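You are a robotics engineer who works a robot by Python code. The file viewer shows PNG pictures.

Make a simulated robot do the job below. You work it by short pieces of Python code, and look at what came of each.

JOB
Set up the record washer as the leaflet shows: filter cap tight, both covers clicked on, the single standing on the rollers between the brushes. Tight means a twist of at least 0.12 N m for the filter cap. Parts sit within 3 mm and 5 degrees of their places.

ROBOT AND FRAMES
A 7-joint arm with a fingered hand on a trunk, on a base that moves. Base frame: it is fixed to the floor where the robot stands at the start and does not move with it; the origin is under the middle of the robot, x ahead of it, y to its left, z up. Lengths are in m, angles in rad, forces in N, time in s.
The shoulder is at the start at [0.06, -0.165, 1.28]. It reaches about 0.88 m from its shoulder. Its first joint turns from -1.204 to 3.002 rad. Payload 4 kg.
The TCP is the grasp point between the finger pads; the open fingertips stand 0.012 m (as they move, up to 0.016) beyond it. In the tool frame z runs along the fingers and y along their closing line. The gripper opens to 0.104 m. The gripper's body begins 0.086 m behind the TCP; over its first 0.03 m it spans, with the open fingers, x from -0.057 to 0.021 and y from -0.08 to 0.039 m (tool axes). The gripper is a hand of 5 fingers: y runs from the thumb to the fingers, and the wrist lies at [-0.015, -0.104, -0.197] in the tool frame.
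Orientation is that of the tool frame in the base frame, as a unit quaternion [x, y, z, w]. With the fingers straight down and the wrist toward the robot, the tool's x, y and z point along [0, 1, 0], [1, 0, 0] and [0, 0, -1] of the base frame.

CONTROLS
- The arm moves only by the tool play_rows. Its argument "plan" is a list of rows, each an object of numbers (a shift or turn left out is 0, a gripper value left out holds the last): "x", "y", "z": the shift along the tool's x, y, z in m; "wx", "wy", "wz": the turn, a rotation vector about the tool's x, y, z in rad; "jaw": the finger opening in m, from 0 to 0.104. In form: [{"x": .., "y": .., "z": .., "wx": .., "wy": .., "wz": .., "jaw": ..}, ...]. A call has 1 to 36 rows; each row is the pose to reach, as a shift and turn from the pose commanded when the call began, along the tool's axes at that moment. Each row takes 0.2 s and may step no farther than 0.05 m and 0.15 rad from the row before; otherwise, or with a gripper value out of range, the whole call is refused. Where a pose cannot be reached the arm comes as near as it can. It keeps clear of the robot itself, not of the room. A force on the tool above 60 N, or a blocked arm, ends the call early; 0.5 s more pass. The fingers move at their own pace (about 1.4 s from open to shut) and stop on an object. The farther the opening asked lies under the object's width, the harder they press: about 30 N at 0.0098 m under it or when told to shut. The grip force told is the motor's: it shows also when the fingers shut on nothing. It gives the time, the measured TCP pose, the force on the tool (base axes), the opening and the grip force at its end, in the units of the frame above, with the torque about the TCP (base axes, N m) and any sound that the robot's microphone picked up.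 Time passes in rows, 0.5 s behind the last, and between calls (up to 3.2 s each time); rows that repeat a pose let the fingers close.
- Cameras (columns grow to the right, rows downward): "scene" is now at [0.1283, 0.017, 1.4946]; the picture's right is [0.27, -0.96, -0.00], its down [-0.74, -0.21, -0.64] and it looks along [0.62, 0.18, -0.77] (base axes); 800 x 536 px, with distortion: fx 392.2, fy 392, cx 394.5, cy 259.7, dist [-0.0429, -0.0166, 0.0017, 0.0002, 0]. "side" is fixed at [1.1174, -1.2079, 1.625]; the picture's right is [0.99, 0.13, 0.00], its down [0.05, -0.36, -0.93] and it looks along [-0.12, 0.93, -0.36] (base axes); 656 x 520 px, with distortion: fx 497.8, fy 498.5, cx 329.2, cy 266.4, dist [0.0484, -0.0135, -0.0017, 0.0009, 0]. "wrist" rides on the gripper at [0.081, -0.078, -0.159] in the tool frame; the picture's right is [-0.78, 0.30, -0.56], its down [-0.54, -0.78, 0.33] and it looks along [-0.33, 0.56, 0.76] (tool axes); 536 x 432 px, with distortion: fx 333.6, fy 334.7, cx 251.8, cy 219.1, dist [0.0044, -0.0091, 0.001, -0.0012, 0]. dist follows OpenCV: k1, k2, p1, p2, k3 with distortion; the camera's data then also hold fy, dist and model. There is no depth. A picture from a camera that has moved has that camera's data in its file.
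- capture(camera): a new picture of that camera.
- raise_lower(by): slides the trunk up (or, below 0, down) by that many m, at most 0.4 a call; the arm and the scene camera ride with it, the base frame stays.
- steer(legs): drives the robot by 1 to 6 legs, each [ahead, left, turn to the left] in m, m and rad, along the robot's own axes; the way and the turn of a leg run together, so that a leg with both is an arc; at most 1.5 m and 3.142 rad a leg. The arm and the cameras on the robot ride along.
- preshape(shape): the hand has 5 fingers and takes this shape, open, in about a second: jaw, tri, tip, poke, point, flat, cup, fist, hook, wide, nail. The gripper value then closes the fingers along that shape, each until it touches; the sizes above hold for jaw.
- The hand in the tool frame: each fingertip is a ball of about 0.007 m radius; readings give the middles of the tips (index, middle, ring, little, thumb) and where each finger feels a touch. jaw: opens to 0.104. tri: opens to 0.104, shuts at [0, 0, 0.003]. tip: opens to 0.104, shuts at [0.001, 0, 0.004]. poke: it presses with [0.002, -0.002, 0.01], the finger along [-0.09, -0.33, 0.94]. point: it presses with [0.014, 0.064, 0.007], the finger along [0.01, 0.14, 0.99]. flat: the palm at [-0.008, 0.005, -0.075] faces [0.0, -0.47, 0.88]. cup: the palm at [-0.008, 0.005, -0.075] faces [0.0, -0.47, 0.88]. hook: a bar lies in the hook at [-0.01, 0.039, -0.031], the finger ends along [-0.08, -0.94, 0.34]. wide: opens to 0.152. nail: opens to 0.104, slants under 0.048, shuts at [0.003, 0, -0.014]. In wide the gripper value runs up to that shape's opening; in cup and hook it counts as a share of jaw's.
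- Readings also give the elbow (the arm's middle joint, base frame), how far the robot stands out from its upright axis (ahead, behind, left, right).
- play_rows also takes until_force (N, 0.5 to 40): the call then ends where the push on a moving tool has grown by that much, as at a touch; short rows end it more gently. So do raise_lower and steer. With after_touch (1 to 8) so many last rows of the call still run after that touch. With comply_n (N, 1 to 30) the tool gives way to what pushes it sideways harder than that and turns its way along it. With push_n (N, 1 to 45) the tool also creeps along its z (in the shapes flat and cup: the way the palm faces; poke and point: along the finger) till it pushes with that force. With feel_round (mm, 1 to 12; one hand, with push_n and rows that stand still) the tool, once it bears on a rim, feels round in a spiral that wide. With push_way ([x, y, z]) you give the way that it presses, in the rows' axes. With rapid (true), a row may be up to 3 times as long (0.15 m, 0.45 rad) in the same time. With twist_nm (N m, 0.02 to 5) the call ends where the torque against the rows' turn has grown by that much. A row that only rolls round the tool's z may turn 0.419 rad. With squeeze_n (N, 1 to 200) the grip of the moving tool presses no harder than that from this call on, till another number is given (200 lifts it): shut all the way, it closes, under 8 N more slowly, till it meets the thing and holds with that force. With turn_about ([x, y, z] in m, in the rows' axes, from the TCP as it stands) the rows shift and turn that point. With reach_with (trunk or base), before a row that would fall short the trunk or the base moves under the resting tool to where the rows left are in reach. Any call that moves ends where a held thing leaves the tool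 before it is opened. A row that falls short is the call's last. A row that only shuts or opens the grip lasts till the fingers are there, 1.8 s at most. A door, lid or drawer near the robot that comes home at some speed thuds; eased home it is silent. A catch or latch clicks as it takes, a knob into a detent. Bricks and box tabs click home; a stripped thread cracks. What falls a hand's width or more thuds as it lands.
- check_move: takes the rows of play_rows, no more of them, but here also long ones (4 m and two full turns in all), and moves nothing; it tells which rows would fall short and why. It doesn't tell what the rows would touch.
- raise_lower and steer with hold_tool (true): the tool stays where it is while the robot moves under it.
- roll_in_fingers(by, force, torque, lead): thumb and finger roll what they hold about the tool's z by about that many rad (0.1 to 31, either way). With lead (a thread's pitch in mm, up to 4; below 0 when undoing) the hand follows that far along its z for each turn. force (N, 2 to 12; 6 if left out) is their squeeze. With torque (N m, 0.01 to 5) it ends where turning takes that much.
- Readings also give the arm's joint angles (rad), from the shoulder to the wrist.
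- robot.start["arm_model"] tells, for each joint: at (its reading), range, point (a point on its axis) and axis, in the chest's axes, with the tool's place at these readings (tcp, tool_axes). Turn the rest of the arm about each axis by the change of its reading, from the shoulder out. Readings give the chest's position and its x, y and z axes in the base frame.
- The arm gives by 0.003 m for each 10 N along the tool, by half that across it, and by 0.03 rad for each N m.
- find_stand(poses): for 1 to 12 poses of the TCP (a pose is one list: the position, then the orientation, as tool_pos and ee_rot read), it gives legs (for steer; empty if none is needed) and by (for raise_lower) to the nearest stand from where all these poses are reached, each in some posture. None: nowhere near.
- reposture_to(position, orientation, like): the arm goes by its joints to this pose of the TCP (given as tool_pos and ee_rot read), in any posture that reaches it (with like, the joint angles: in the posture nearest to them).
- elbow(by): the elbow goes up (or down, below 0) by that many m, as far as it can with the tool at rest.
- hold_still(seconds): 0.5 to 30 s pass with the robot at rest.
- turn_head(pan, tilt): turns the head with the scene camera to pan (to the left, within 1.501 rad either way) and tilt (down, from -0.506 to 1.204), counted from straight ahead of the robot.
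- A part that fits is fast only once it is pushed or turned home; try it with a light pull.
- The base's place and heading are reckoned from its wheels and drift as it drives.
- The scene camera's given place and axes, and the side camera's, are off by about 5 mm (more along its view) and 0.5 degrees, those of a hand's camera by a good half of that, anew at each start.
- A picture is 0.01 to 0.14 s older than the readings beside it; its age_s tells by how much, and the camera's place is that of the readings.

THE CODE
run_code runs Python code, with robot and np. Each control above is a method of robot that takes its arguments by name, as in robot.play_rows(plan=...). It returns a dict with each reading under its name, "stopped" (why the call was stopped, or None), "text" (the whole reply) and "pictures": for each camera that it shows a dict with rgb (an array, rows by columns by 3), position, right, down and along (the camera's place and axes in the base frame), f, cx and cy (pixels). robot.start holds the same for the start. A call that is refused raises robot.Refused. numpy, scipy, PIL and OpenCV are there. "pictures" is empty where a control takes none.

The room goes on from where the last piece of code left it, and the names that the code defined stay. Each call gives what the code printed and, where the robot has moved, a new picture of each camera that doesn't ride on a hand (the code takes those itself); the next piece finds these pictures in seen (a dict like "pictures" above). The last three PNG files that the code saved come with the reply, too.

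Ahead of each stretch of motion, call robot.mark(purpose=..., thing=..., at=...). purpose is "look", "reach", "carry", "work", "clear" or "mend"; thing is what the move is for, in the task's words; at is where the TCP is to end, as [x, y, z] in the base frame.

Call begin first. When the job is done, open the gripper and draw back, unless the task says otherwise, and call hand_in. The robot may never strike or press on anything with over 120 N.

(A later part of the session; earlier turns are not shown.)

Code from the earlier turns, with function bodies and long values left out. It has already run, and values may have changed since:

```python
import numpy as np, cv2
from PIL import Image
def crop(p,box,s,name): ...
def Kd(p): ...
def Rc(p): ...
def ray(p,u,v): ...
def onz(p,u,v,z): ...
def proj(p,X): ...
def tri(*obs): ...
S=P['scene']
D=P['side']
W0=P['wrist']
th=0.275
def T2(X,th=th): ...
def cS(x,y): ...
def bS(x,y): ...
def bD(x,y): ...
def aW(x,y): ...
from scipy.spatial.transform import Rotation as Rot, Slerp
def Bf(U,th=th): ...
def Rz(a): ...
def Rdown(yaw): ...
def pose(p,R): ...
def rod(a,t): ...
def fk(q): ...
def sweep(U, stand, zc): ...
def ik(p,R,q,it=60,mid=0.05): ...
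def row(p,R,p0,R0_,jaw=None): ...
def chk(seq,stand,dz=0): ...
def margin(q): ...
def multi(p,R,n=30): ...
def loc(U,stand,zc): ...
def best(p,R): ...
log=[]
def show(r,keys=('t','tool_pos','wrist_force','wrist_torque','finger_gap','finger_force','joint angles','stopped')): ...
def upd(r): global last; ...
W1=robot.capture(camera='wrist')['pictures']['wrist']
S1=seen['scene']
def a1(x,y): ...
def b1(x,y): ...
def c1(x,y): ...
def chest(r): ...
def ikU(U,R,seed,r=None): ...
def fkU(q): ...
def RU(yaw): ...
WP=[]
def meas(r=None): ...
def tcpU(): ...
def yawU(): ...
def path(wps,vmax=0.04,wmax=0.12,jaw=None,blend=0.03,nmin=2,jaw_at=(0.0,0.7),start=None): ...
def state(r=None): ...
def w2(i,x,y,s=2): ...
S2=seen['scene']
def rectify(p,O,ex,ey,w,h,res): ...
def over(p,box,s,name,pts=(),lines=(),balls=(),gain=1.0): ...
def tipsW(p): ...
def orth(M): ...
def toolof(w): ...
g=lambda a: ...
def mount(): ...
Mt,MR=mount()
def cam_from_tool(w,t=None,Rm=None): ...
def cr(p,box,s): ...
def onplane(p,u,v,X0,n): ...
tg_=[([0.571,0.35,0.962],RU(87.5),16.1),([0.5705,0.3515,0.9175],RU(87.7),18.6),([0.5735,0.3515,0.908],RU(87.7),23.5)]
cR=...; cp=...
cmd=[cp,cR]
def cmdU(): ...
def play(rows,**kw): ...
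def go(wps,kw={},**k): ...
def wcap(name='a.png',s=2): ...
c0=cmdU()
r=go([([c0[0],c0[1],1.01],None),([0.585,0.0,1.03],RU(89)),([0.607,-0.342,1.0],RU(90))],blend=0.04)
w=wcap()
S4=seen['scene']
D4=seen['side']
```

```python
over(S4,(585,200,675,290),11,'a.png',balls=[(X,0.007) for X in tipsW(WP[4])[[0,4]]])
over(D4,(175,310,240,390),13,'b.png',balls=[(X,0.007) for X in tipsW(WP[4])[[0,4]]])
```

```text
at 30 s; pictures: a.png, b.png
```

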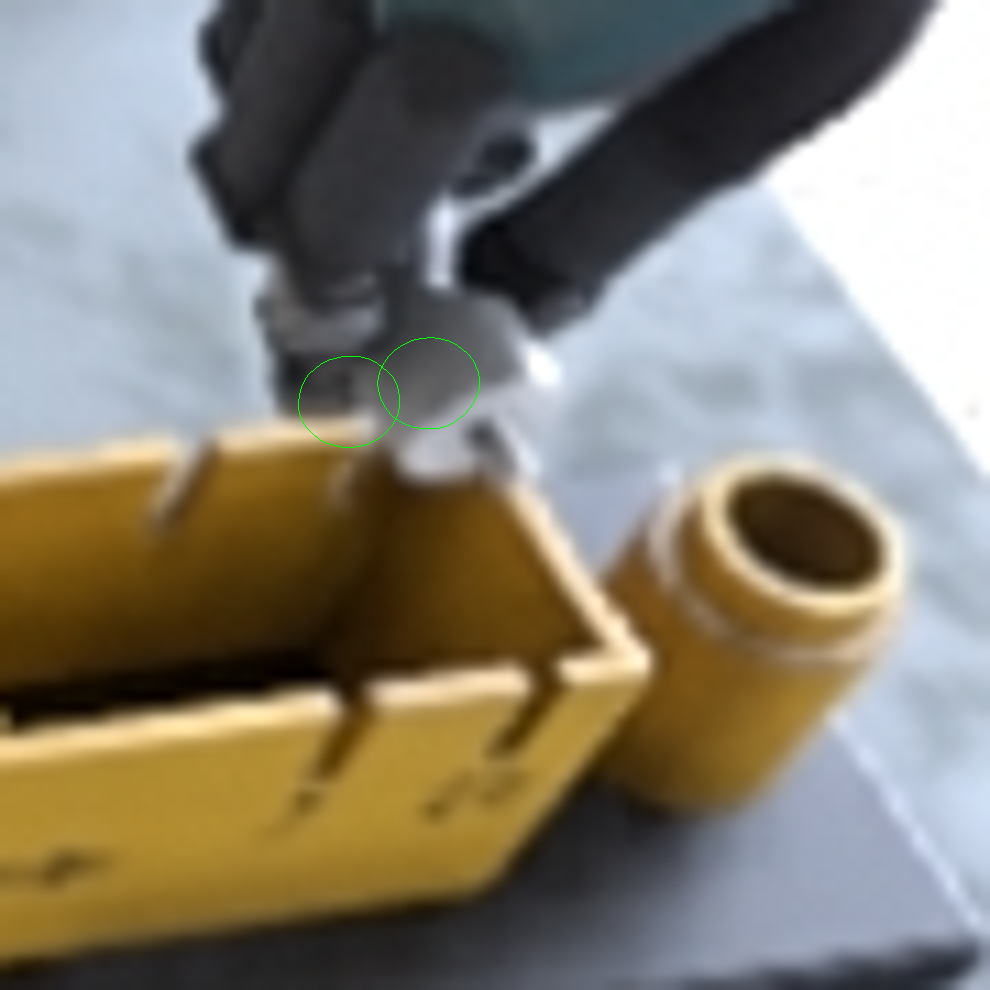

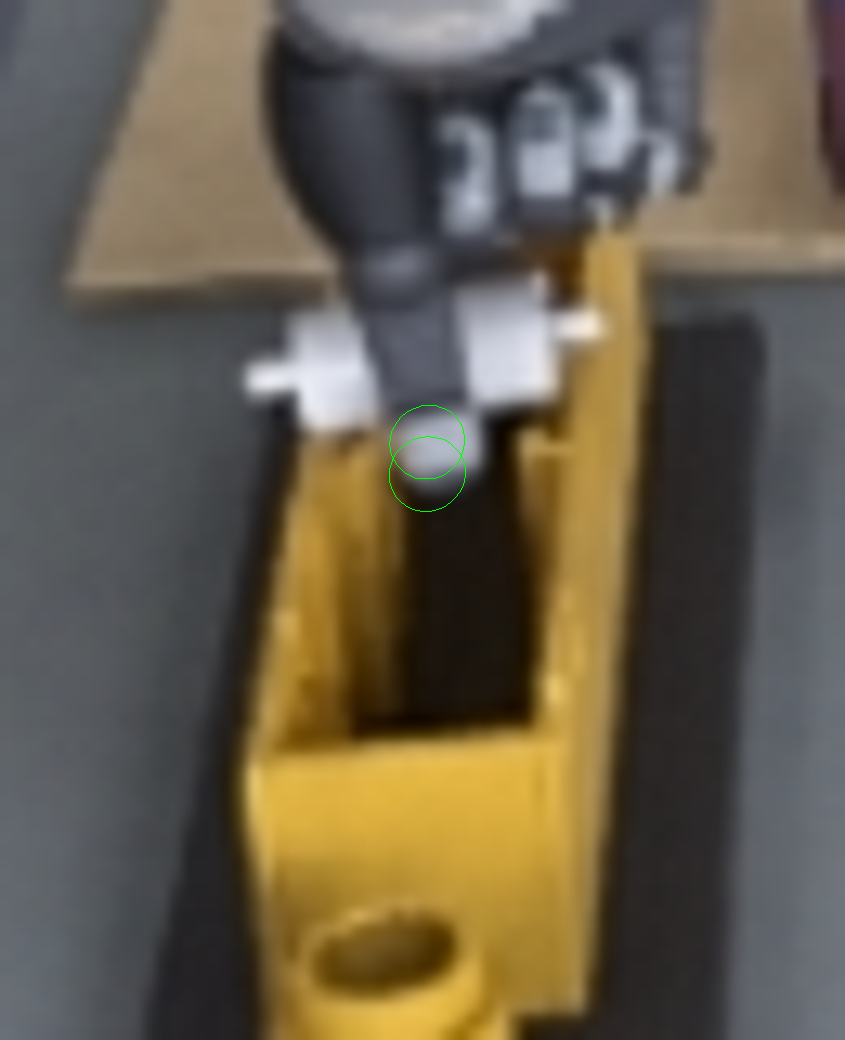

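```python
over(W0,(0,65,260,235),5,'a.png',gain=1.2)
over(W1,(150,280,370,432),6,'b.png',gain=1.2)
over(WP[4],(180,0,460,180),4.5,'c.png',gain=1.2)
```

```text
at 30 s; pictures: a.png, b.png, c.png
```

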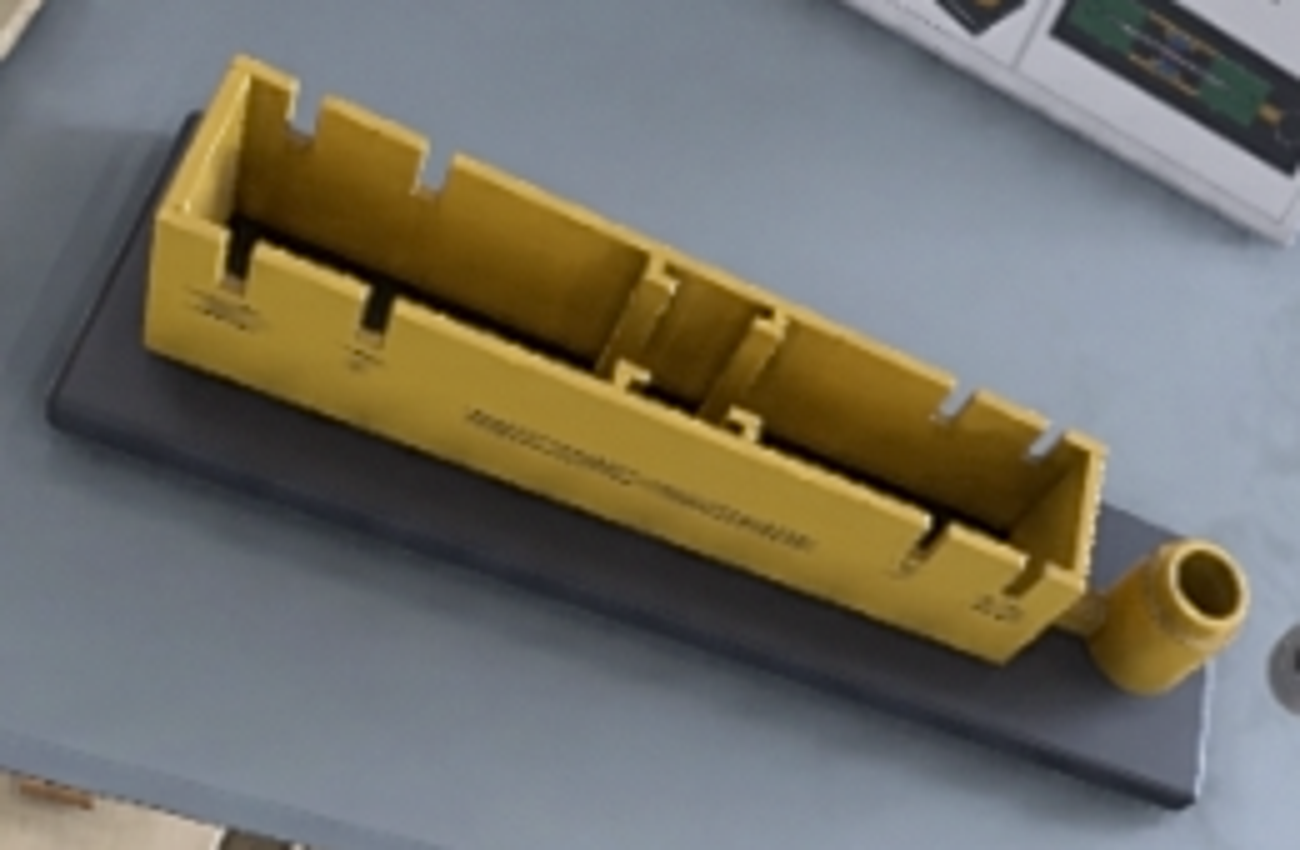

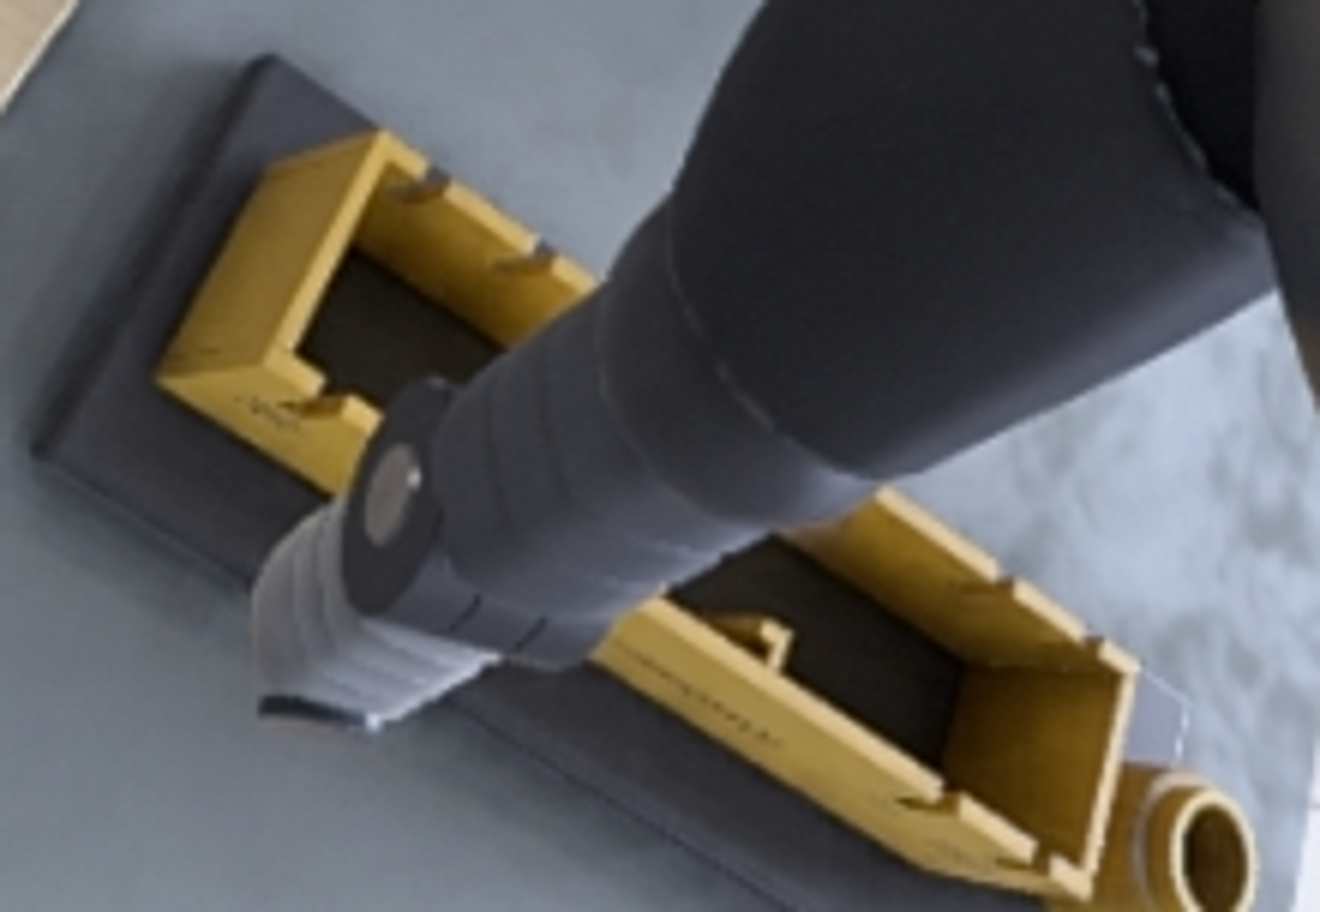

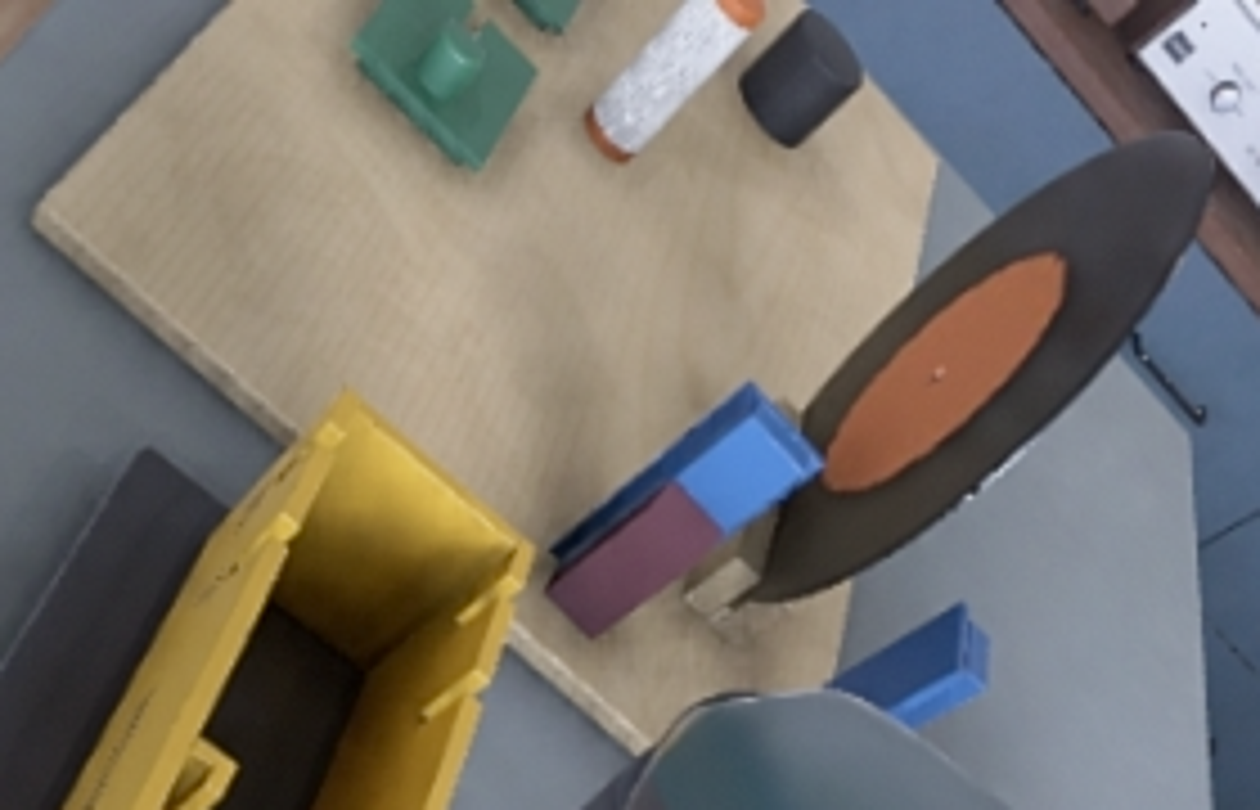

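```python
from scipy.optimize import least_squares
from scipy.sparse import lil_matrix
V={}   # name -> (pic, group, start?)
def avgcam(w):
    a=cam_from_tool(w);c=dict(w);c['position']=(a['position']+w['position'])/2
    c['right'],c['down'],c['along']=orth(Rc(a)+Rc(w));return c
def setviews():
    global Mt,MR
    Mt,MR=mount()
    V['W0']=(avgcam(W0),'w',1);V['W1']=(avgcam(W1),'w',0)
    for i,w in enumerate(WP): V['P%d'%i]=(avgcam(w),'w',0)
setviews()
V['S']=(S,'s',1);V['S1']=(S1,'s',0);V['S2']=(S2,'s',0);V['S4']=(S4,'s',0);V['D']=(D,'d',0)
OBS=[]
def add(view,box,s,d,sig=0.6):
    for k,(x,y) in d.items(): OBS.append((view,k,box[0]+x/s-0.5,box[1]+y/s-0.5,sig))
# model points: 't:a,l,z' expressions in tank parameters
TP0=dict(cu=0.607,cv=-0.262,zt=0.954,yaw=0.0,L=0.129,W=0.028,t=0.004,H=0.066,s1=0.08,s2=0.113,sw=0.003,sd=0.015,c1=0.021,cd=0.008,c2=0.014,zb=0.886,nl=0.178,nz=0.01)
TK=list(TP0)
def tankpt(e,T):
    a,l,z=eval(e,{},T);c,s=np.cos(T['yaw']),np.sin(T['yaw'])
    return np.array([T['cu']+c*a-s*l,T['cv']+s*a+c*l,T['zt']+z])
NL,FL,NR,FR='t:-W,L,0','t:W,L,0','t:-W,-L,0','t:W,-L,0'
NLb,FLb,NRb,FRb='t:-W,L,-H','t:W,L,-H','t:-W,-L,-H','t:W,-L,-H';NECK='t:0,-nl,-nz'
add('P4',(90,240),7,{'t:-W,-s1+sw,0':(557,140),'t:-W+t,-s1+sw,0':(597,163),'t:-W,-s1-sw,0':(522,207),'t:-W+t,-s1-sw,0':(565,232),
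 't:-W,-s2+sw,0':(390,462),'t:-W+t,-s2+sw,0':(438,487),'t:-W,-s2-sw,0':(345,537),'t:-W+t,-s2-sw,0':(397,570),NR:(268,707),'t:-W+t,-L+t,0':(348,680),FR:(848,970),'t:W-t,-L+t,0':(820,893),NRb:(98,745),FRb:(585,962),
 't:W-t,-s2+sw,0':(892,717),'t:W,-s2+sw,0':(930,735),'t:W-t,-s2-sw,0':(858,792),'t:W,-s2-sw,0':(902,817),'t:W-t,-s1-sw,0':(975,462),'t:W,-s1-sw,0':(1015,483),'t:W-t,-s2+sw,-sd':(800,728),'t:W-t,-s2-sw,-sd':(778,793),'t:W-t,-s1+sw,-sd':(918,428),'t:W-t,-s1-sw,-sd':(898,473)},0.5)
add('P4',(170,70),6,{NL:(523,97),FL:(772,308),'t:W-t,L-t,-H':(545,475),NLb:(338,297),'t:-W+t+cd,c1,0':(378,602),'t:-W+t+cd,-c1,0':(276,820),'t:-W+t+cd,-c2,0':(296,772),'t:W-t-cd,c1,0':(546,727),'t:W-t-cd,-c2,0':(478,900),'t:-W,s1+sw,0':(437,265),'t:-W,s2+sw,0':(498,140),'t:W,s1+sw,0':(711,485)},0.6)
add('P4',(180,0),4.5,{'b:NR':(38,207),'b:FL':(938,158),'rec':(937,375),'c1NR':(352,45),'c1FR':(478,168),'c1FL':(540,72),'tabFL':(1190,432)},0.7)
add('W0',(0,65),5,{FL:(240,55),NL:(156,216),NLb:(143,346),NRb:(1001,664),NR:(1085,588),FR:(1106,446),NECK:(1207,581),'t:W,s1+sw,0':(428,141),'t:W,s1-sw,0':(457,153),'t:W,-s1+sw,0':(953,378),'t:W,-s1-sw,0':(977,390)},0.6)
add('W0',(0,0),2,{'b:FR':(79,33),'tabNR':(531,563)},0.8)
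add('W1',(150,280),6,{FL:(383,128),FLb:(268,170),NL:(264,364),NLb:(155,380),FR:(1141,668),NR:(1087,900),NECK:(1213,858),'t:-W+t+cd,-c1,0':(793,633),'t:-W+t,-s1+sw,0':(945,782),'t:W,-s1+sw,0':(999,568),'t:W-t,-L+t,-H':(965,662)},0.6)
add('W1',(0,0),2,{'b:NR':(190,750),'rec':(306,325),'c1FR':(79,474),'leafTL':(698,126),'leafTR':(990,459),'knob1':(16,484)},0.7)
add('S1',(465,225),6,{NL:(228,325),FL:(165,168),NR:(1082,212),FR:(983,66),NECK:(1163,135),NLb:(187,446),NRb:(993,330),'t:-W+t/2,-s1,0':(925,227),'t:W-t/2,-s1,0':(833,90),'t:-W+t/2,s1,0':(400,297),'t:W-t/2,s1,0':(336,149)},0.5)
add('S1',(140,240),5,{'b:NL':(22,708),'c1NR':(1148,483),'c1FR':(1137,333),'c1FL':(909,356),'c1NL':(908,507),'c2NR':(785,520),'c2FR':(791,366),'c2FL':(562,387),'c2NL':(543,543),'knob1':(1086,387),'knob2':(727,425),'filt':(808,177),'cap':(456,123),'pin1':(350,552),'pin2':(150,570)},0.5)
add('S1',(320,165),8,{'rec':(497,396)},0.4)
add('S1',(0,0),1,{'b:NR':(469,350),'b:FL':(183,240),'tabNR':(733,323),'tabFL':(188,170)},0.8)
add('S',(430,220),6,{NL:(172,243),FL:(150,113),NR:(1027,240),FR:(970,112),NLb:(152,377),NRb:(960,367),NECK:(1140,190)},0.5)
add('S',(130,150),4,{'b:NR':(1163,686),'b:FR':(1163,235),'b:FL':(258,220),'b:NL':(32,650),'filt':(608,355),'cap':(392,305),'knob1':(778,523),'knob2':(525,517),'rec':(929,184),'c1NR':(813,600),'c1FR':(829,498),'c1FL':(665,495),'c1NL':(643,596),'c2NR':(557,590),'c2FR':(586,493),'c2FL':(427,489),'c2NL':(391,586)},0.6)
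add('D',(160,240),6,{NL:(258,482),FL:(380,480),NR:(203,770),FR:(358,765),FRb:(360,888),NECK:(268,857),'b:NR':(122,549),'b:FR':(712,527),'b:FL':(703,157),'b:NL':(252,175),'filt':(414,218),'cap':(538,180),'knob1':(290,353),'knob2':(314,270),'c1NR':(235,397),'c1FR':(340,397),'c1FL':(354,331),'c1NL':(253,332),'c2NR':(263,308),'c2FR':(360,308),'c2FL':(371,253),'c2NL':(278,254)},0.7)
add('P0',(0,0),2,{'b:NL':(309,413),'knob2':(207,802),'c2NR':(131,815),'c2FR':(231,857),'c2FL':(308,708),'c2NL':(220,663),'tabNL':(246,352)},0.6)
add('P0',(110,180),4,{'pin1':(116,414),'pin2':(220,243),'rail':(70,482)},0.6)
add('P1',(0,0),2,{'b:NL':(372,299),'c2FL':(409,783),'c2NL':(256,714),'cap':(691,768),'tabNL':(272,206)},0.6)
add('P1',(150,180),6,{'pin1':(130,535),'pin2':(346,117),'rail':(14,718)},0.6)
add('P2',(150,200),5,{'rail':(100,470)},0.6)
add('P3',(150,200),5,{'rail':(146,455),'c2NL':(12,811)},0.6)
add('S2',(150,290),11,{'pin1':(673,670),'pin2':(233,710)},0.5)
FIX={}
FIX['tipS2']=T2(tipsW(WP[1])[0]);add('S2',(150,290),11,{'tipS2':(428,347)},0.8)
FIX['tipP1']=('P1',WP[1]['tips'][0]);add('P1',(150,180),6,{'tipP1':(622,400)},1.5)
FIX['tipD4']=T2(tipsW(WP[4])[4]);add('D',(175,310),13,{'tipD4':(440,452)},1.0)
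FIX['rolP3']=('P3',np.array([0.0005,-0.0015,0.001]));add('P3',(150,200),5,{'rolP3':(487,410)},2.0)
def ba(verbose=True):
    vs=list(V);free=sorted({o[1] for o in OBS if not o[1].startswith('t:') and o[1] not in FIX})
    x0=[np.zeros(21),np.zeros(6*len(vs)),np.array([TP0[k] for k in TK])]
    init=[]
    for k in free:
        ob=[(V[o[0]][0],o[2],o[3]) for o in OBS if o[1]==k]
        init.append(T2(tri(*ob)[0]) if len(ob)>1 else T2(onz(*ob[0],0.89)))
    x0.append(np.array(init).ravel());x0=np.concatenate(x0)
    nv=21+6*len(vs);nt=nv+len(TK)
    sig=np.r_[[.002,.002,.004],[.005]*3,[.004,.004,.008],[.008]*3,[.008,.008,.012],[.01]*3,[.005,.005,.008],np.concatenate([[.0007]*3+[.001]*3 if V[v][1]=='w' else [.001]*3+[.0015]*3 for v in vs])]
    byv={v:[o for o in OBS if o[0]==v] for v in vs};fi={k:i for i,k in enumerate(free)}
    def cam(x,v,mount=True):
        p,g,st=V[v];i=vs.index(v);gi={'w':0,'s':6,'d':12}[g]
        e=x[21+6*i:27+6*i]+(x[gi:gi+6] if mount else 0);R=orth(Rc(p));pos=p['position']+R.T@e[:3];R=Rot.from_rotvec(e[3:]).as_matrix()@R
        if st: pos=Rz(x[20])@pos+[x[18],x[19],0];R=R@Rz(x[20]).T
        c=dict(p);c['position']=pos;c['right'],c['down'],c['along']=R;return c
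    def pt(x,k,T):
        if k.startswith('t:'): return tankpt(k[2:],T)
        if k in FIX:
            if isinstance(FIX[k],tuple):
                p,R=toolof(cam(x,FIX[k][0],False));return T2(p+R@FIX[k][1])
            return FIX[k]
        X=x[nt+3*fi[k]:nt+3*fi[k]+3];return X
    def res(x):
        T=dict(zip(TK,x[nv:nt]));out=[x[:nv]/sig,(x[nv:nt]-x0[nv:nt])/0.02,(x[nt:]-x0[nt:])/0.1]
        out.append([(x[nt+3*fi[k]+2]-T['zb'])/0.0003 for k in free if k.startswith('b:')])
        for v in vs:
            if not byv[v]:continue
            X=np.array([pt(x,o[1],T) for o in byv[v]])@Rz(th).T
            out.append(((proj(cam(x,v),X)-np.array([o[2:4] for o in byv[v]]))/np.array([o[4] for o in byv[v]])[:,None]).ravel())
        return np.concatenate(out)
    s=least_squares(res,x0,loss='soft_l1',f_scale=1.5,x_scale=0.001,max_nfev=25);x=s.x
    T=dict(zip(TK,x[nv:nt]));cov=np.linalg.inv(s.jac.T@s.jac);sd=np.sqrt(np.diag(cov))
    B=dict(x=x,T=T,cams={v:cam(x,v) for v in vs},tool={v:toolof(cam(x,v,False)) for v in vs if V[v][1]=='w'},pts={k:pt(x,k,T) for k in free})
    if verbose:
        print('wrist',x[:6]*1000,'+-',sd[:6]*1000);print('scene',x[6:12]*1000,'side',x[12:18]*1000,'odo',x[18:21]*1000)
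        print({k:(round(T[k],4),round(sd[nv+i]*1000,1)) for i,k in enumerate(TK)})
        for k in free: print(k,B['pts'][k],end='; ')
        print()
        for v in vs:
            if byv[v]:
                e=proj(B['cams'][v],np.array([pt(x,o[1],T) for o in byv[v]])@Rz(th).T)-np.array([o[2:4] for o in byv[v]])
                print(v,'rms %.2f'%np.sqrt((e**2).mean()),'jit',(x[21+6*vs.index(v):27+6*vs.index(v)]*1000).round(1),[(o[1],ee.round(1).tolist()) for o,ee in zip(byv[v],e) if np.abs(ee).max()>1.3])
    return B
B=ba()
```

```text
wrist [ 0.1265  1.166  -4.6074 -1.0988 -1.5582  2.1943] +- [0.7555 0.7241 1.4167 1.6699 1.6086 1.5228]
scene [ 5.0076  6.3346 -2.218  -6.2931  5.1735 -3.972 ] side [-3.2085  0.2559 -2.9162  1.9912  0.7158  4.5036] odo [-1.2104 -0.5685 -0.2258]
{'cu': (np.float64(0.6013), np.float64(0.8)), 'cv': (np.float64(-0.2626), np.float64(0.8)), 'zt': (np.float64(0.9569), np.float64(1.4)), 'yaw': (np.float64(0.0038), np.float64(1.7)), 'L': (np.float64(0.1296), np.float64(0.3)), 'W': (np.float64(0.0286), np.float64(0.1)), 't': (np.float64(0.0047), np.float64(0.1)), 'H': (np.float64(0.0608), np.float64(0.5)), 's1': (np.float64(0.0791), np.float64(0.2)), 's2': (np.float64(0.112), np.float64(0.3)), 'sw': (np.float64(0.0036), np.float64(0.1)), 'sd': (np.float64(0.0171), np.float64(0.5)), 'c1': (np.float64(0.0198), np.float64(0.4)), 'cd': (np.float64(0.0088), np.float64(0.3)), 'c2': (np.float64(0.012), np.float64(0.5)), 'zb': (np.float64(0.8869), np.float64(1.6)), 'nl': (np.float64(0.1783), np.float64(0.8)), 'nz': (np.float64(0.0088), np.float64(0.8))}
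b:FL [0.8127 0.4544 0.887 ]; b:FR [ 0.7906 -0.0769  0.8869]; b:NL [0.5132 0.4643 0.8869]; b:NR [ 0.4923 -0.0639  0.8869]; c1FL [0.595  0.173  0.8973]; c1FR [0.5918 0.0932 0.8964]; c1NL [0.5365 0.1748 0.8977]; c1NR [0.5349 0.0958 0.895 ]; c2FL [0.5992 0.2921 0.8984]; c2FR [0.5956 0.2132 0.8974]; c2NL [0.542  0.2945 0.8974]; c2NR [0.5395 0.2157 0.8961]; cap [0.7017 0.3303 0.924 ]; filt [0.6322 0.1954 0.9573]; knob1 [0.5634 0.1117 0.9141]; knob2 [0.567  0.2316 0.9144]; leafTL [ 1.5795 -0.1951  0.8934]; leafTR [ 1.5608 -1.0654  0.8958]; pin1 [0.5418 0.353  0.9082]; pin2 [0.5449 0.4182 0.9075]; rail [0.5437 0.335  0.8862]; rec [0.7335 0.0465 0.9752]; tabFL [1.055 0.489 0.88 ]; tabNL [0.4574 0.4838 0.8777]; tabNR [ 0.4631 -0.5503  0.882 ]; 
W0 rms 0.30 jit [ 0.1 -0.1 -0.3 -0.2 -0.  -0.1] []
W1 rms 0.33 jit [ 0.  -0.1 -0.2 -0.1  0.   0.1] []
P0 rms 0.32 jit [ 0.4  0.2 -0.2  0.1 -0.2  0.3] []
P1 rms 0.33 jit [-0.3 -0.2  0.1 -0.   0.2 -0.1] []
P2 rms 0.11 jit [ 0.3 -0.2  0.1 -0.1 -0.1  0. ] []
P3 rms 1.68 jit [-0.1  0.6 -0.2  0.2  0.1  0.1] [('rolP3', [-3.9, -1.1])]
P4 rms 0.41 jit [-0.1  0.1  0.7  0.1 -0.1 -0.3] [('t:W-t,-s1-sw,-sd', [-0.5, 1.4])]
S rms 0.37 jit [ 0.2  0.   0.1 -0.1 -0.2 -0. ] []
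S1 rms 0.31 jit [ 0.1  0.3 -0.1 -0.1  0.2 -0.1] [('b:NR', [0.0, -1.4])]
S2 rms 0.14 jit [-0.1 -0.  -0.1 -0.   0.2 -0.1] []
D rms 0.44 jit [-0.   0.  -0.   0.   0.   0.1] [('t:W,-L,0', [-1.4, -0.3])]
at 30 s; pictures: none, as the robot has not moved
```

```python
def rayU(c,u,v):
    o,r=ray(c,u,v);return T2(o),T2(r)
def projU(c,X): return proj(c,np.atleast_2d(X)@Rz(th).T)
def px(box,s,x,y): return (box[0]+x/s-0.5,box[1]+y/s-0.5)
def ray_axis(c,uv,X0,a):
    o,r=rayU(c,*uv);n=np.cross(r,a);n/=np.linalg.norm(n)
    t=np.linalg.solve(np.array([a,-r,n]).T,o-X0);return t[0],abs(t[2])
def circ(X0,a,rad,n=120):
    b=np.cross(a,[0.13,0.21,1.] if abs(a[2])<0.9 else [1.,0,0]);b/=np.linalg.norm(b);c=np.cross(a,b);t=np.linspace(0,2*np.pi,n)
    return X0+rad*(np.cos(t)[:,None]*b+np.sin(t)[:,None]*c)
def polyd(P,q):
    A_=P[:-1];d=P[1:]-A_;t=np.clip(((q-A_)*d).sum(1)/(d*d).sum(1),0,1);e=q-(A_+t[:,None]*d);i=np.argmin((e*e).sum(1))
    return (d[i,0]*e[i,1]-d[i,1]*e[i,0])/np.linalg.norm(d[i])
def axis(yaw,pit): return np.array([np.cos(yaw)*np.cos(pit),np.sin(yaw)*np.cos(pit),np.sin(pit)])
def rolres(c,box,s,X0,a,G,corn,side=(),rim=()):
    R_,h,h1,r0,rp,hp=G;tab={'e':(-h,R_),'c':(-h1,R_),'w':(0,r0),'C':(h1,R_),'E':(h,R_),'p':(-hp,rp),'P':(hp,rp)};o=[]
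    for k,x,y in corn:
        t,d=ray_axis(c,px(box,s,x,y),X0,a);o+=[(t-tab[k][0])/(0.0015 if k=='w' else 0.0006),(d-tab[k][1])/0.0003]
    for x,y in side: o.append((ray_axis(c,px(box,s,x,y),X0,a)[1]-R_)/0.0002)
    Pc=projU(c,circ(X0-a*h,a,R_))
    for x,y in rim: o.append(polyd(Pc,np.array(px(box,s,x,y)))/0.4)
    return o
cP1=B['cams']['P1'];cP4=B['cams']['P4']
def f(x):
    G=x[:6];o=[]
    o+=rolres(cP1,(150,180),6,np.r_[x[6:8],0.9078],axis(x[8],0),G,[('e',250,480),('e',150,660),('c',358,545),('c',255,722),('w',392,615),('w',325,708),('C',455,605),('C',352,780),('E',560,665),('p',135,508),('p',112,555)])
    o+=rolres(cP1,(150,180),6,np.r_[x[9:11],0.9078],axis(x[11],0),G,[('e',447,80),('e',360,232),('c',538,147),('c',440,287),('w',563,207),('w',503,288),('C',622,203),('C',517,330),('p',350,95),('p',328,135)])
    X0=x[12:15];a=axis(x[15],x[16])
    o+=rolres(cP4,(185,205),8,X0,a,G,[('e',378,203),('e',205,525),('c',560,300),('w',625,422),('C',735,408),('p',195,258),('p',143,340)],[(815,445),(415,620),(470,250),(310,572)],[(392,250),(365,345),(310,440),(255,500),(200,485),(215,420),(300,255),(340,212)])
    e=projU(B['cams']['D'],[X0-a*G[5],X0+a*G[5]])-np.array([px((175,310),13,245,378),px((175,310),13,605,323)])
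    o+=list((e[0]-e[1])/0.5)+list(e.mean(0)/1.0)
    return np.array(o)
s=least_squares(f,[0.013,0.022,0.009,0.007,0.003,0.032,0.572,0.352,0,0.575,0.416,0,0.608,-0.343,1.01,0,0.05],x_scale=0.001,loss='soft_l1')
x=s.x;sd=np.sqrt(np.diag(np.linalg.inv(s.jac.T@s.jac)));RG_=x[:6]
print('G',x[:6],'r1',x[6:9],'r2',x[9:12],'held',x[12:15],np.degrees(x[15:17]),'sd',sd[12:]*1000,'rms',np.sqrt((s.fun**2).mean()))
pT,RT=B['tool']['P4'];print('tool',T2(pT),'in tool',RT.T@(Bf(x[12:15])-pT))
def rol_lines(X0,a,G):
    R_,h,h1,r0,rp,hp=G
    return [circ(X0+a*t,a,r)@Rz(th).T for t,r in((-hp,rp),(-h,R_),(-h1,R_),(0,r0),(h1,R_),(h,R_),(hp,rp))]
over(cP4,(185,205,305,325),8,'a.png',lines=rol_lines(x[12:15],axis(*x[15:17]),RG_),gain=1.3)
over(B['cams']['S4'],(585,200,675,290),11,'b.png',lines=rol_lines(x[12:15],axis(*x[15:17]),RG_),gain=1.3)
held=x[12:17].copy();rol2=x[9:12].copy()
```

```text
G [0.0117 0.0228 0.0073 0.0067 0.003  0.0324] r1 [ 0.5732  0.3523 -0.0328] r2 [ 0.5758  0.4167 -0.029 ] held [ 0.6055 -0.3415  1.0154] [3.37   2.6412] sd [0.6762 0.8237 1.4529 7.7538 9.7268] rms 0.9604667516414016
tool [ 0.6093 -0.3423  0.9993] in tool [ 0.0039  0.0008 -0.016 ]
at 30 s; pictures: a.png, b.png
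```

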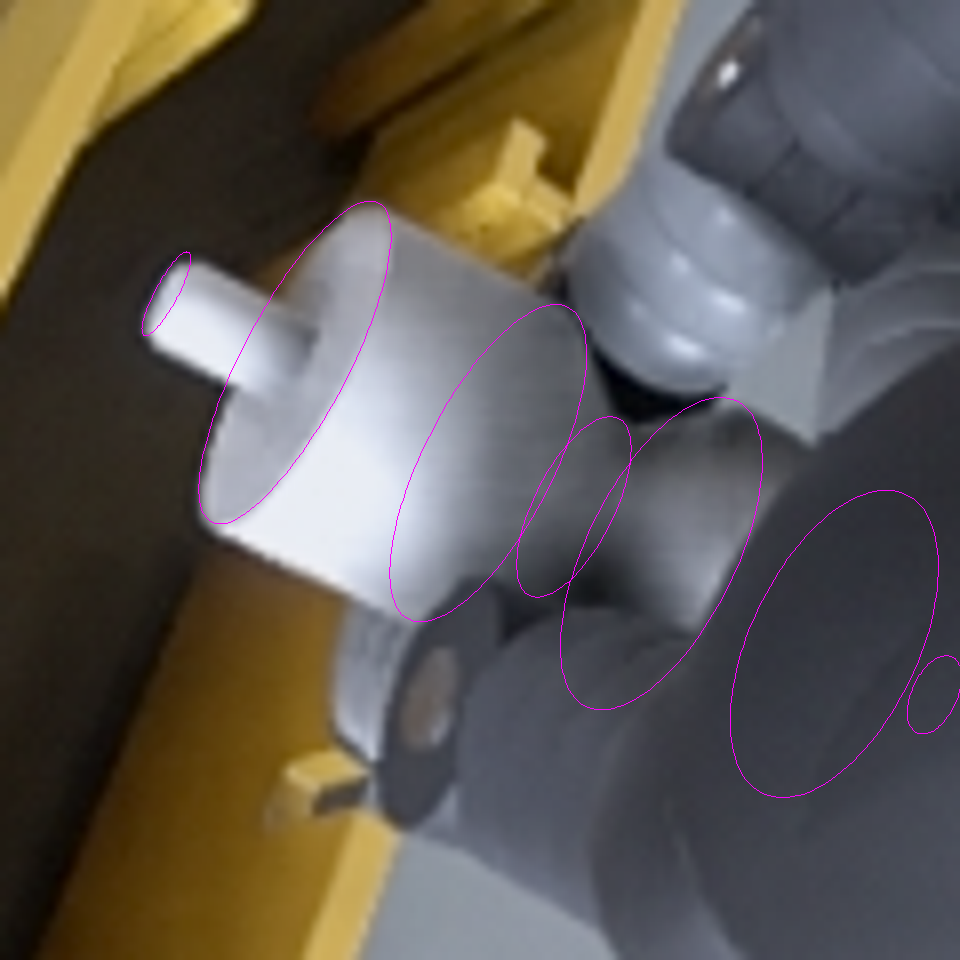

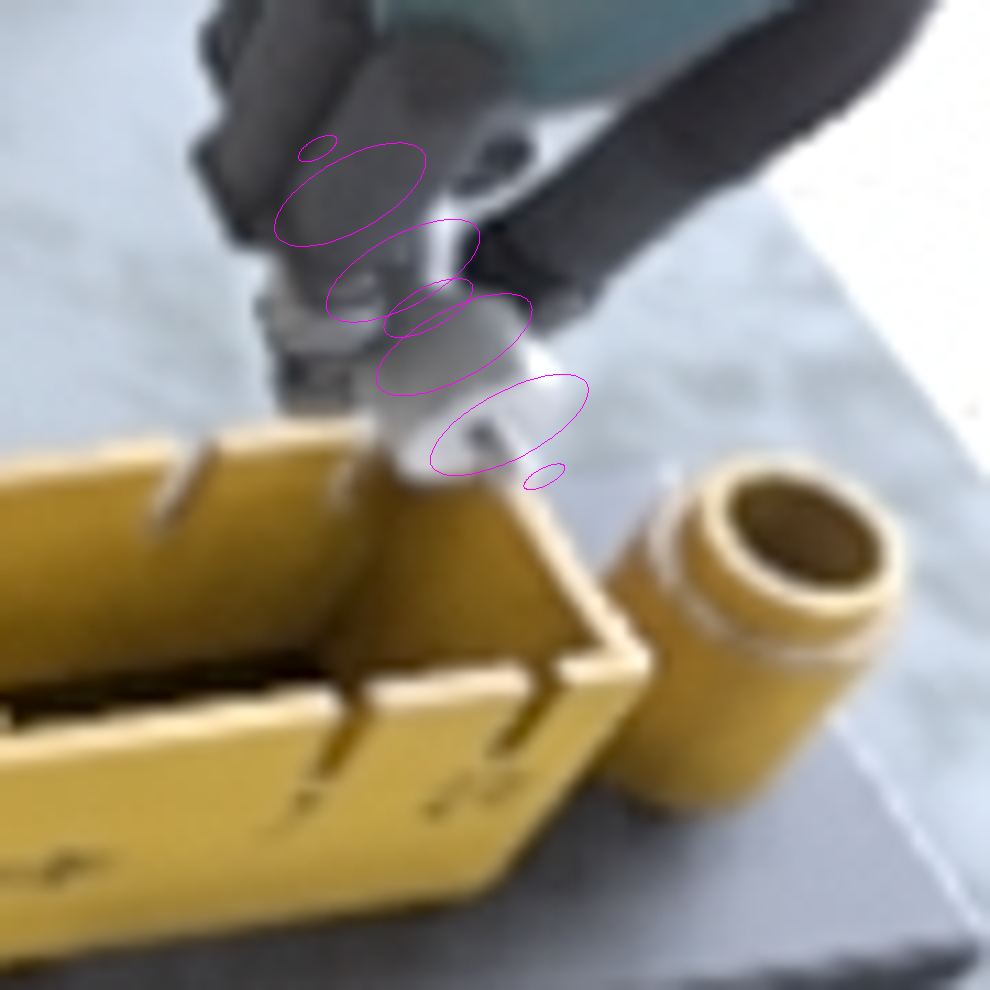

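```python
def f2(x):
    o=list(f(x));a=axis(x[15],x[16])
    o+=list((projU(B['cams']['S4'],x[12:15]-a*x[1])[0]-px((585,200),11,482,425))/0.5)
    t=RT.T@(Bf(x[12:15])-pT);o+=[(t[0]-0.0018)/0.001,(t[1]-0.0005)/0.0015]
    return np.array(o)
s=least_squares(f2,x,x_scale=0.001,loss='soft_l1');x=s.x;RG_=x[:6]
print('G',x[:6],'r1',x[6:9],'r2',x[9:12],'held',x[12:15],np.degrees(x[15:17]),'rms',np.sqrt((s.fun**2).mean()),s.fun[-8:])
print('tool',T2(pT),'in tool',RT.T@(Bf(x[12:15])-pT), 'cmd',cmdU())
held=x[12:17].copy();rol2=x[9:12].copy()
def tank_lines(T):
    L=[]
    def pl(*e): L.append(np.array([tankpt(k,T) for k in e])@Rz(th).T)
    pl('-W,L,0','W,L,0','W,-L,0','-W,-L,0','-W,L,0');pl('-W+t,L-t,0','W-t,L-t,0','W-t,-L+t,0','-W+t,-L+t,0','-W+t,L-t,0')
    for a in('-W','W-t'):
        for s_ in('s1','-s1','s2','-s2'): pl(f'{a},{s_}+sw,0',f'{a},{s_}+sw,-sd',f'{a},{s_}-sw,-sd',f'{a},{s_}-sw,0')
    pl('-W,L,0','-W,L,-H','-W,-L,-H','-W,-L,0')
    for sg in('','-'):
        for m in('','-'): pl(f'{sg}(W-t),{m}c1,0',f'{sg}(W-t-cd),{m}c1,0',f'{sg}(W-t-cd),{m}c2,0')
    return L
over(cP4,(90,150,310,400),4.5,'a.png',lines=rol_lines(x[12:15],axis(*x[15:17]),RG_)+tank_lines(B['T']),gain=1.3)
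over(B['cams']['S4'],(585,200,675,290),11,'b.png',lines=rol_lines(x[12:15],axis(*x[15:17]),RG_)+tank_lines(B['T']),gain=1.3)
over(B['cams']['D'],(175,310,240,390),13,'c.png',lines=rol_lines(x[12:15],axis(*x[15:17]),RG_)+tank_lines(B['T'])[:2])
```

```text
G [0.0118 0.0229 0.0073 0.0068 0.003  0.0325] r1 [ 0.5732  0.3523 -0.0336] r2 [ 0.5758  0.4167 -0.0298] held [ 0.6063 -0.3404  1.0135] [3.3804 2.6522] rms 1.0246676589677557 [ 1.7327 -1.137   0.1732  0.1104  2.2309  1.1122  1.208   0.9254]
tool [ 0.6093 -0.3423  0.9993] in tool [ 0.003   0.0019 -0.0141] cmd [ 0.607 -0.342  1.   ]
at 30 s; pictures: a.png, b.png, c.png
```

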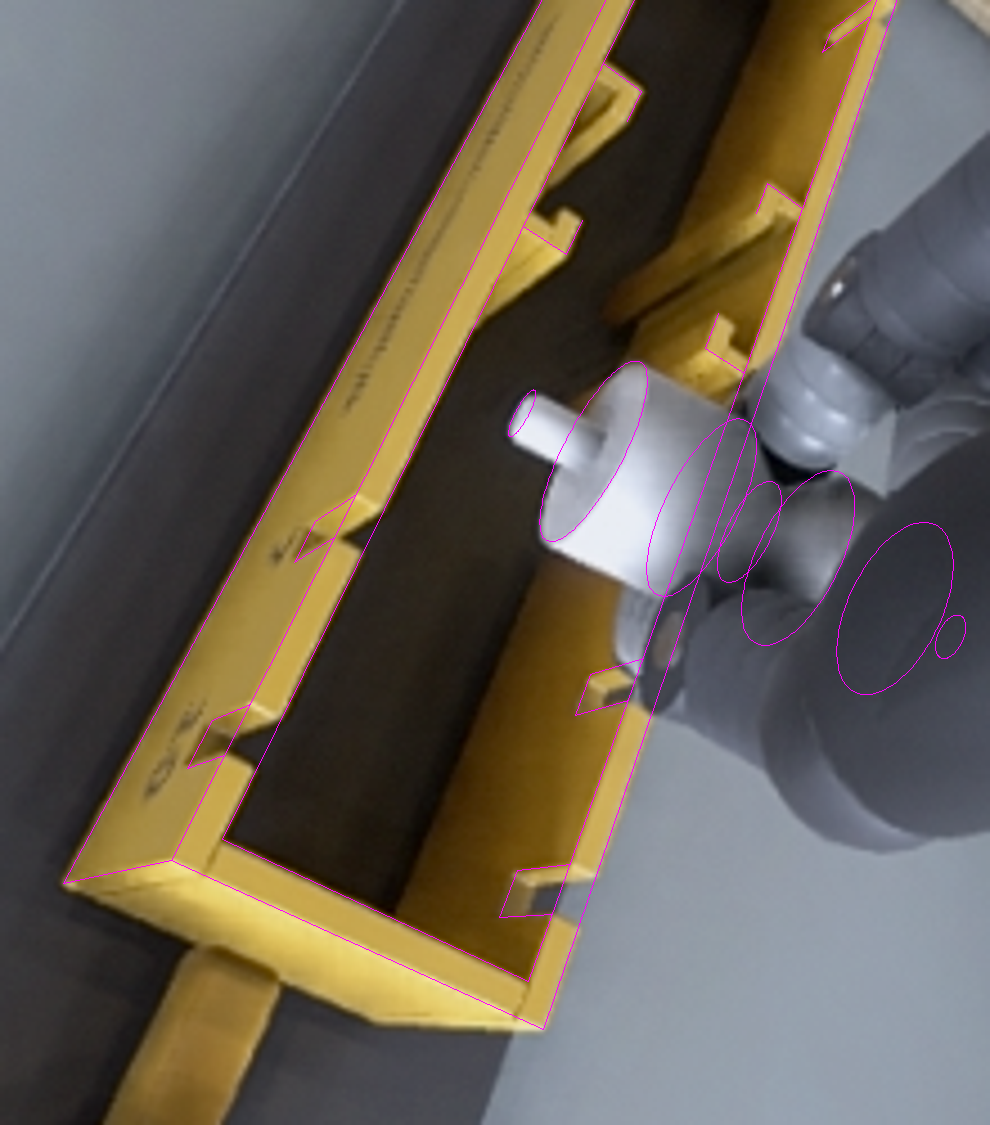

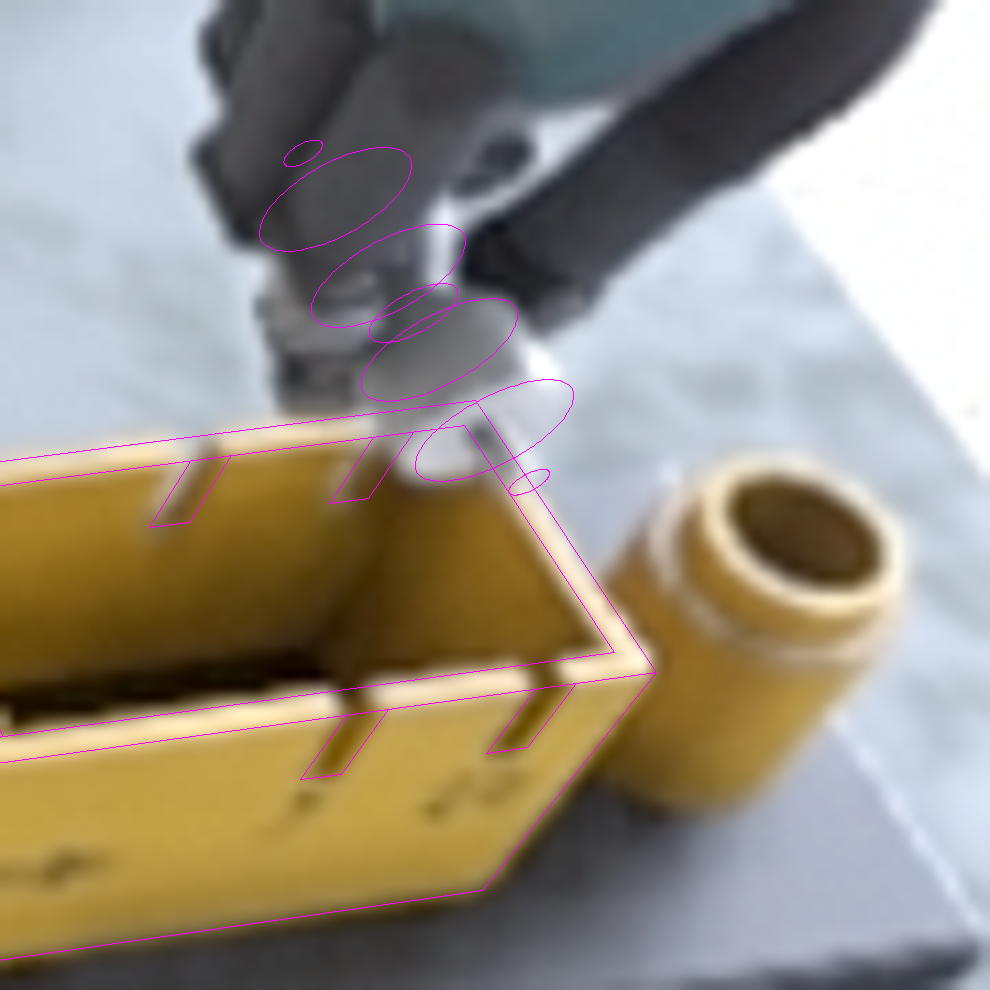

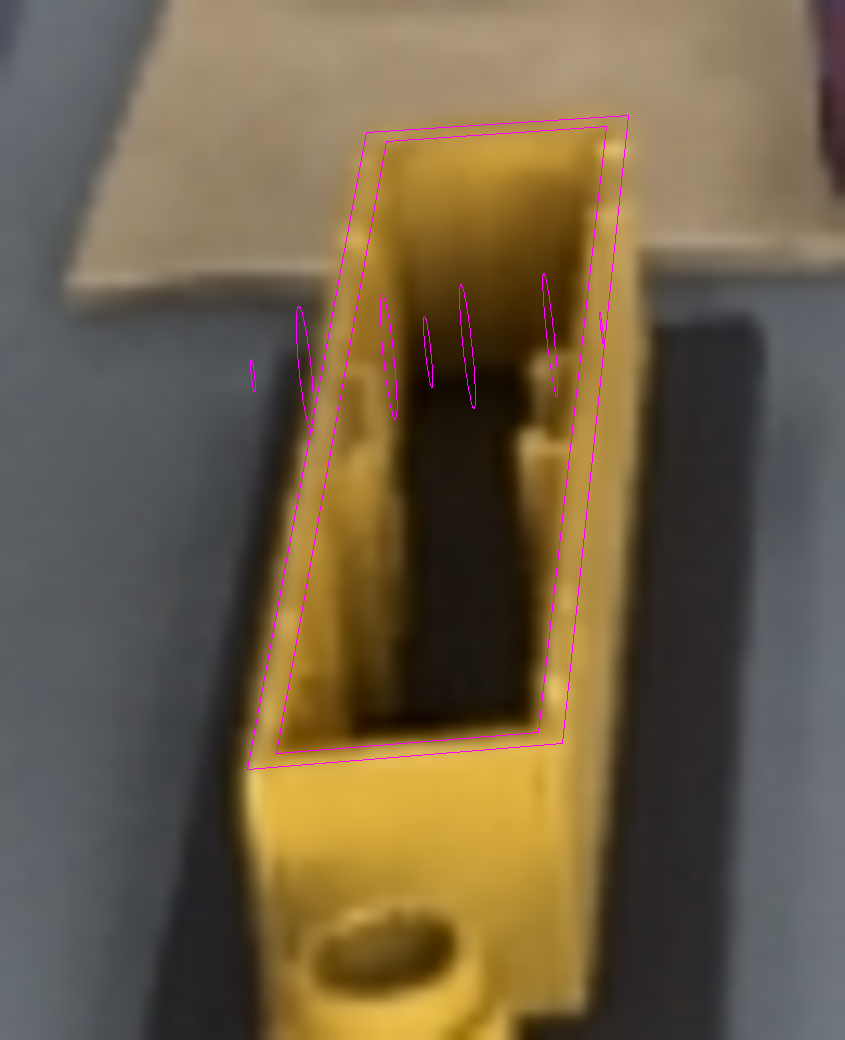

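```python
def rigid(Xn,Xt,rv=(0,0,0)):
    """commanded pose after moving point Xn to Xt with rotation rv (table axes, deg)"""
    Rr=Rot.from_rotvec(np.radians(rv)).as_matrix()
    return np.array(Xt)+Rr@(cmdU()-np.array(Xn)),Rz(th)@Rr@Rz(-th)@cmd[1]
T=B['T'];tgt=tankpt('0,-s1,0.0145',T);print(tgt)
U,R=rigid([0.6067,-0.3401,1.0127],tgt,(0,2.65,-3.15))
r=go([(U,R)],vmax=0.015,kw=dict(until_force=3))
w=wcap(None)
setviews()
def camB(w,g='w'):
    c=avgcam(w) if g=='w' else dict(w);gi={'w':0,'s':6,'d':12}[g];e=B['x'][gi:gi+6];R=orth(Rc(c))
    c['position']=c['position']+R.T@e[:3];c['right'],c['down'],c['along']=Rot.from_rotvec(e[3:]).as_matrix()@R;return c
S5=seen['scene']
over(camB(w),(130,190,310,370),6,'a.png',lines=rol_lines(tgt,axis(0.004,0),RG_)+tank_lines(T),gain=1.3)
```

```text
[ 0.6016 -0.3418  0.9714]
t 32.5 U [ 0.6008 -0.3441  0.9581] yaw 87.0 z [-0.046  0.006 -0.999] F(U) [ 0.3 -0.3  0.8] M(U) [-0.01  0.    0.  ] gap 0.0041 grip 4.5 q [0.955, 1.306, -1.134, 1.033, 2.154, -1.52, -1.791] stopped None
    fingertips: [[0.0011, 0.0064, 0.0031], [-0.0073, -0.0033, -0.0564], [-0.0251, -0.0049, -0.0628], [-0.0361, -0.0072, -0.0693], [0.0, -0.0073, 0.0023]]
    touch: [[0.0018, 0.0063, -0.0049], -, -, -, [0.0012, -0.0059, -0.007]]
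    joints allow a turn about the tool's z of: [1.222, -1.396]
    meas-cmd mm [-0.4 -0.4 -0.6] rot mrad [ 4. -1.  2.]
wrist pic 5 tool from cam [ 0.6029 -0.3432  0.9567]
at 33 s; pictures: scene, side, a.png
```

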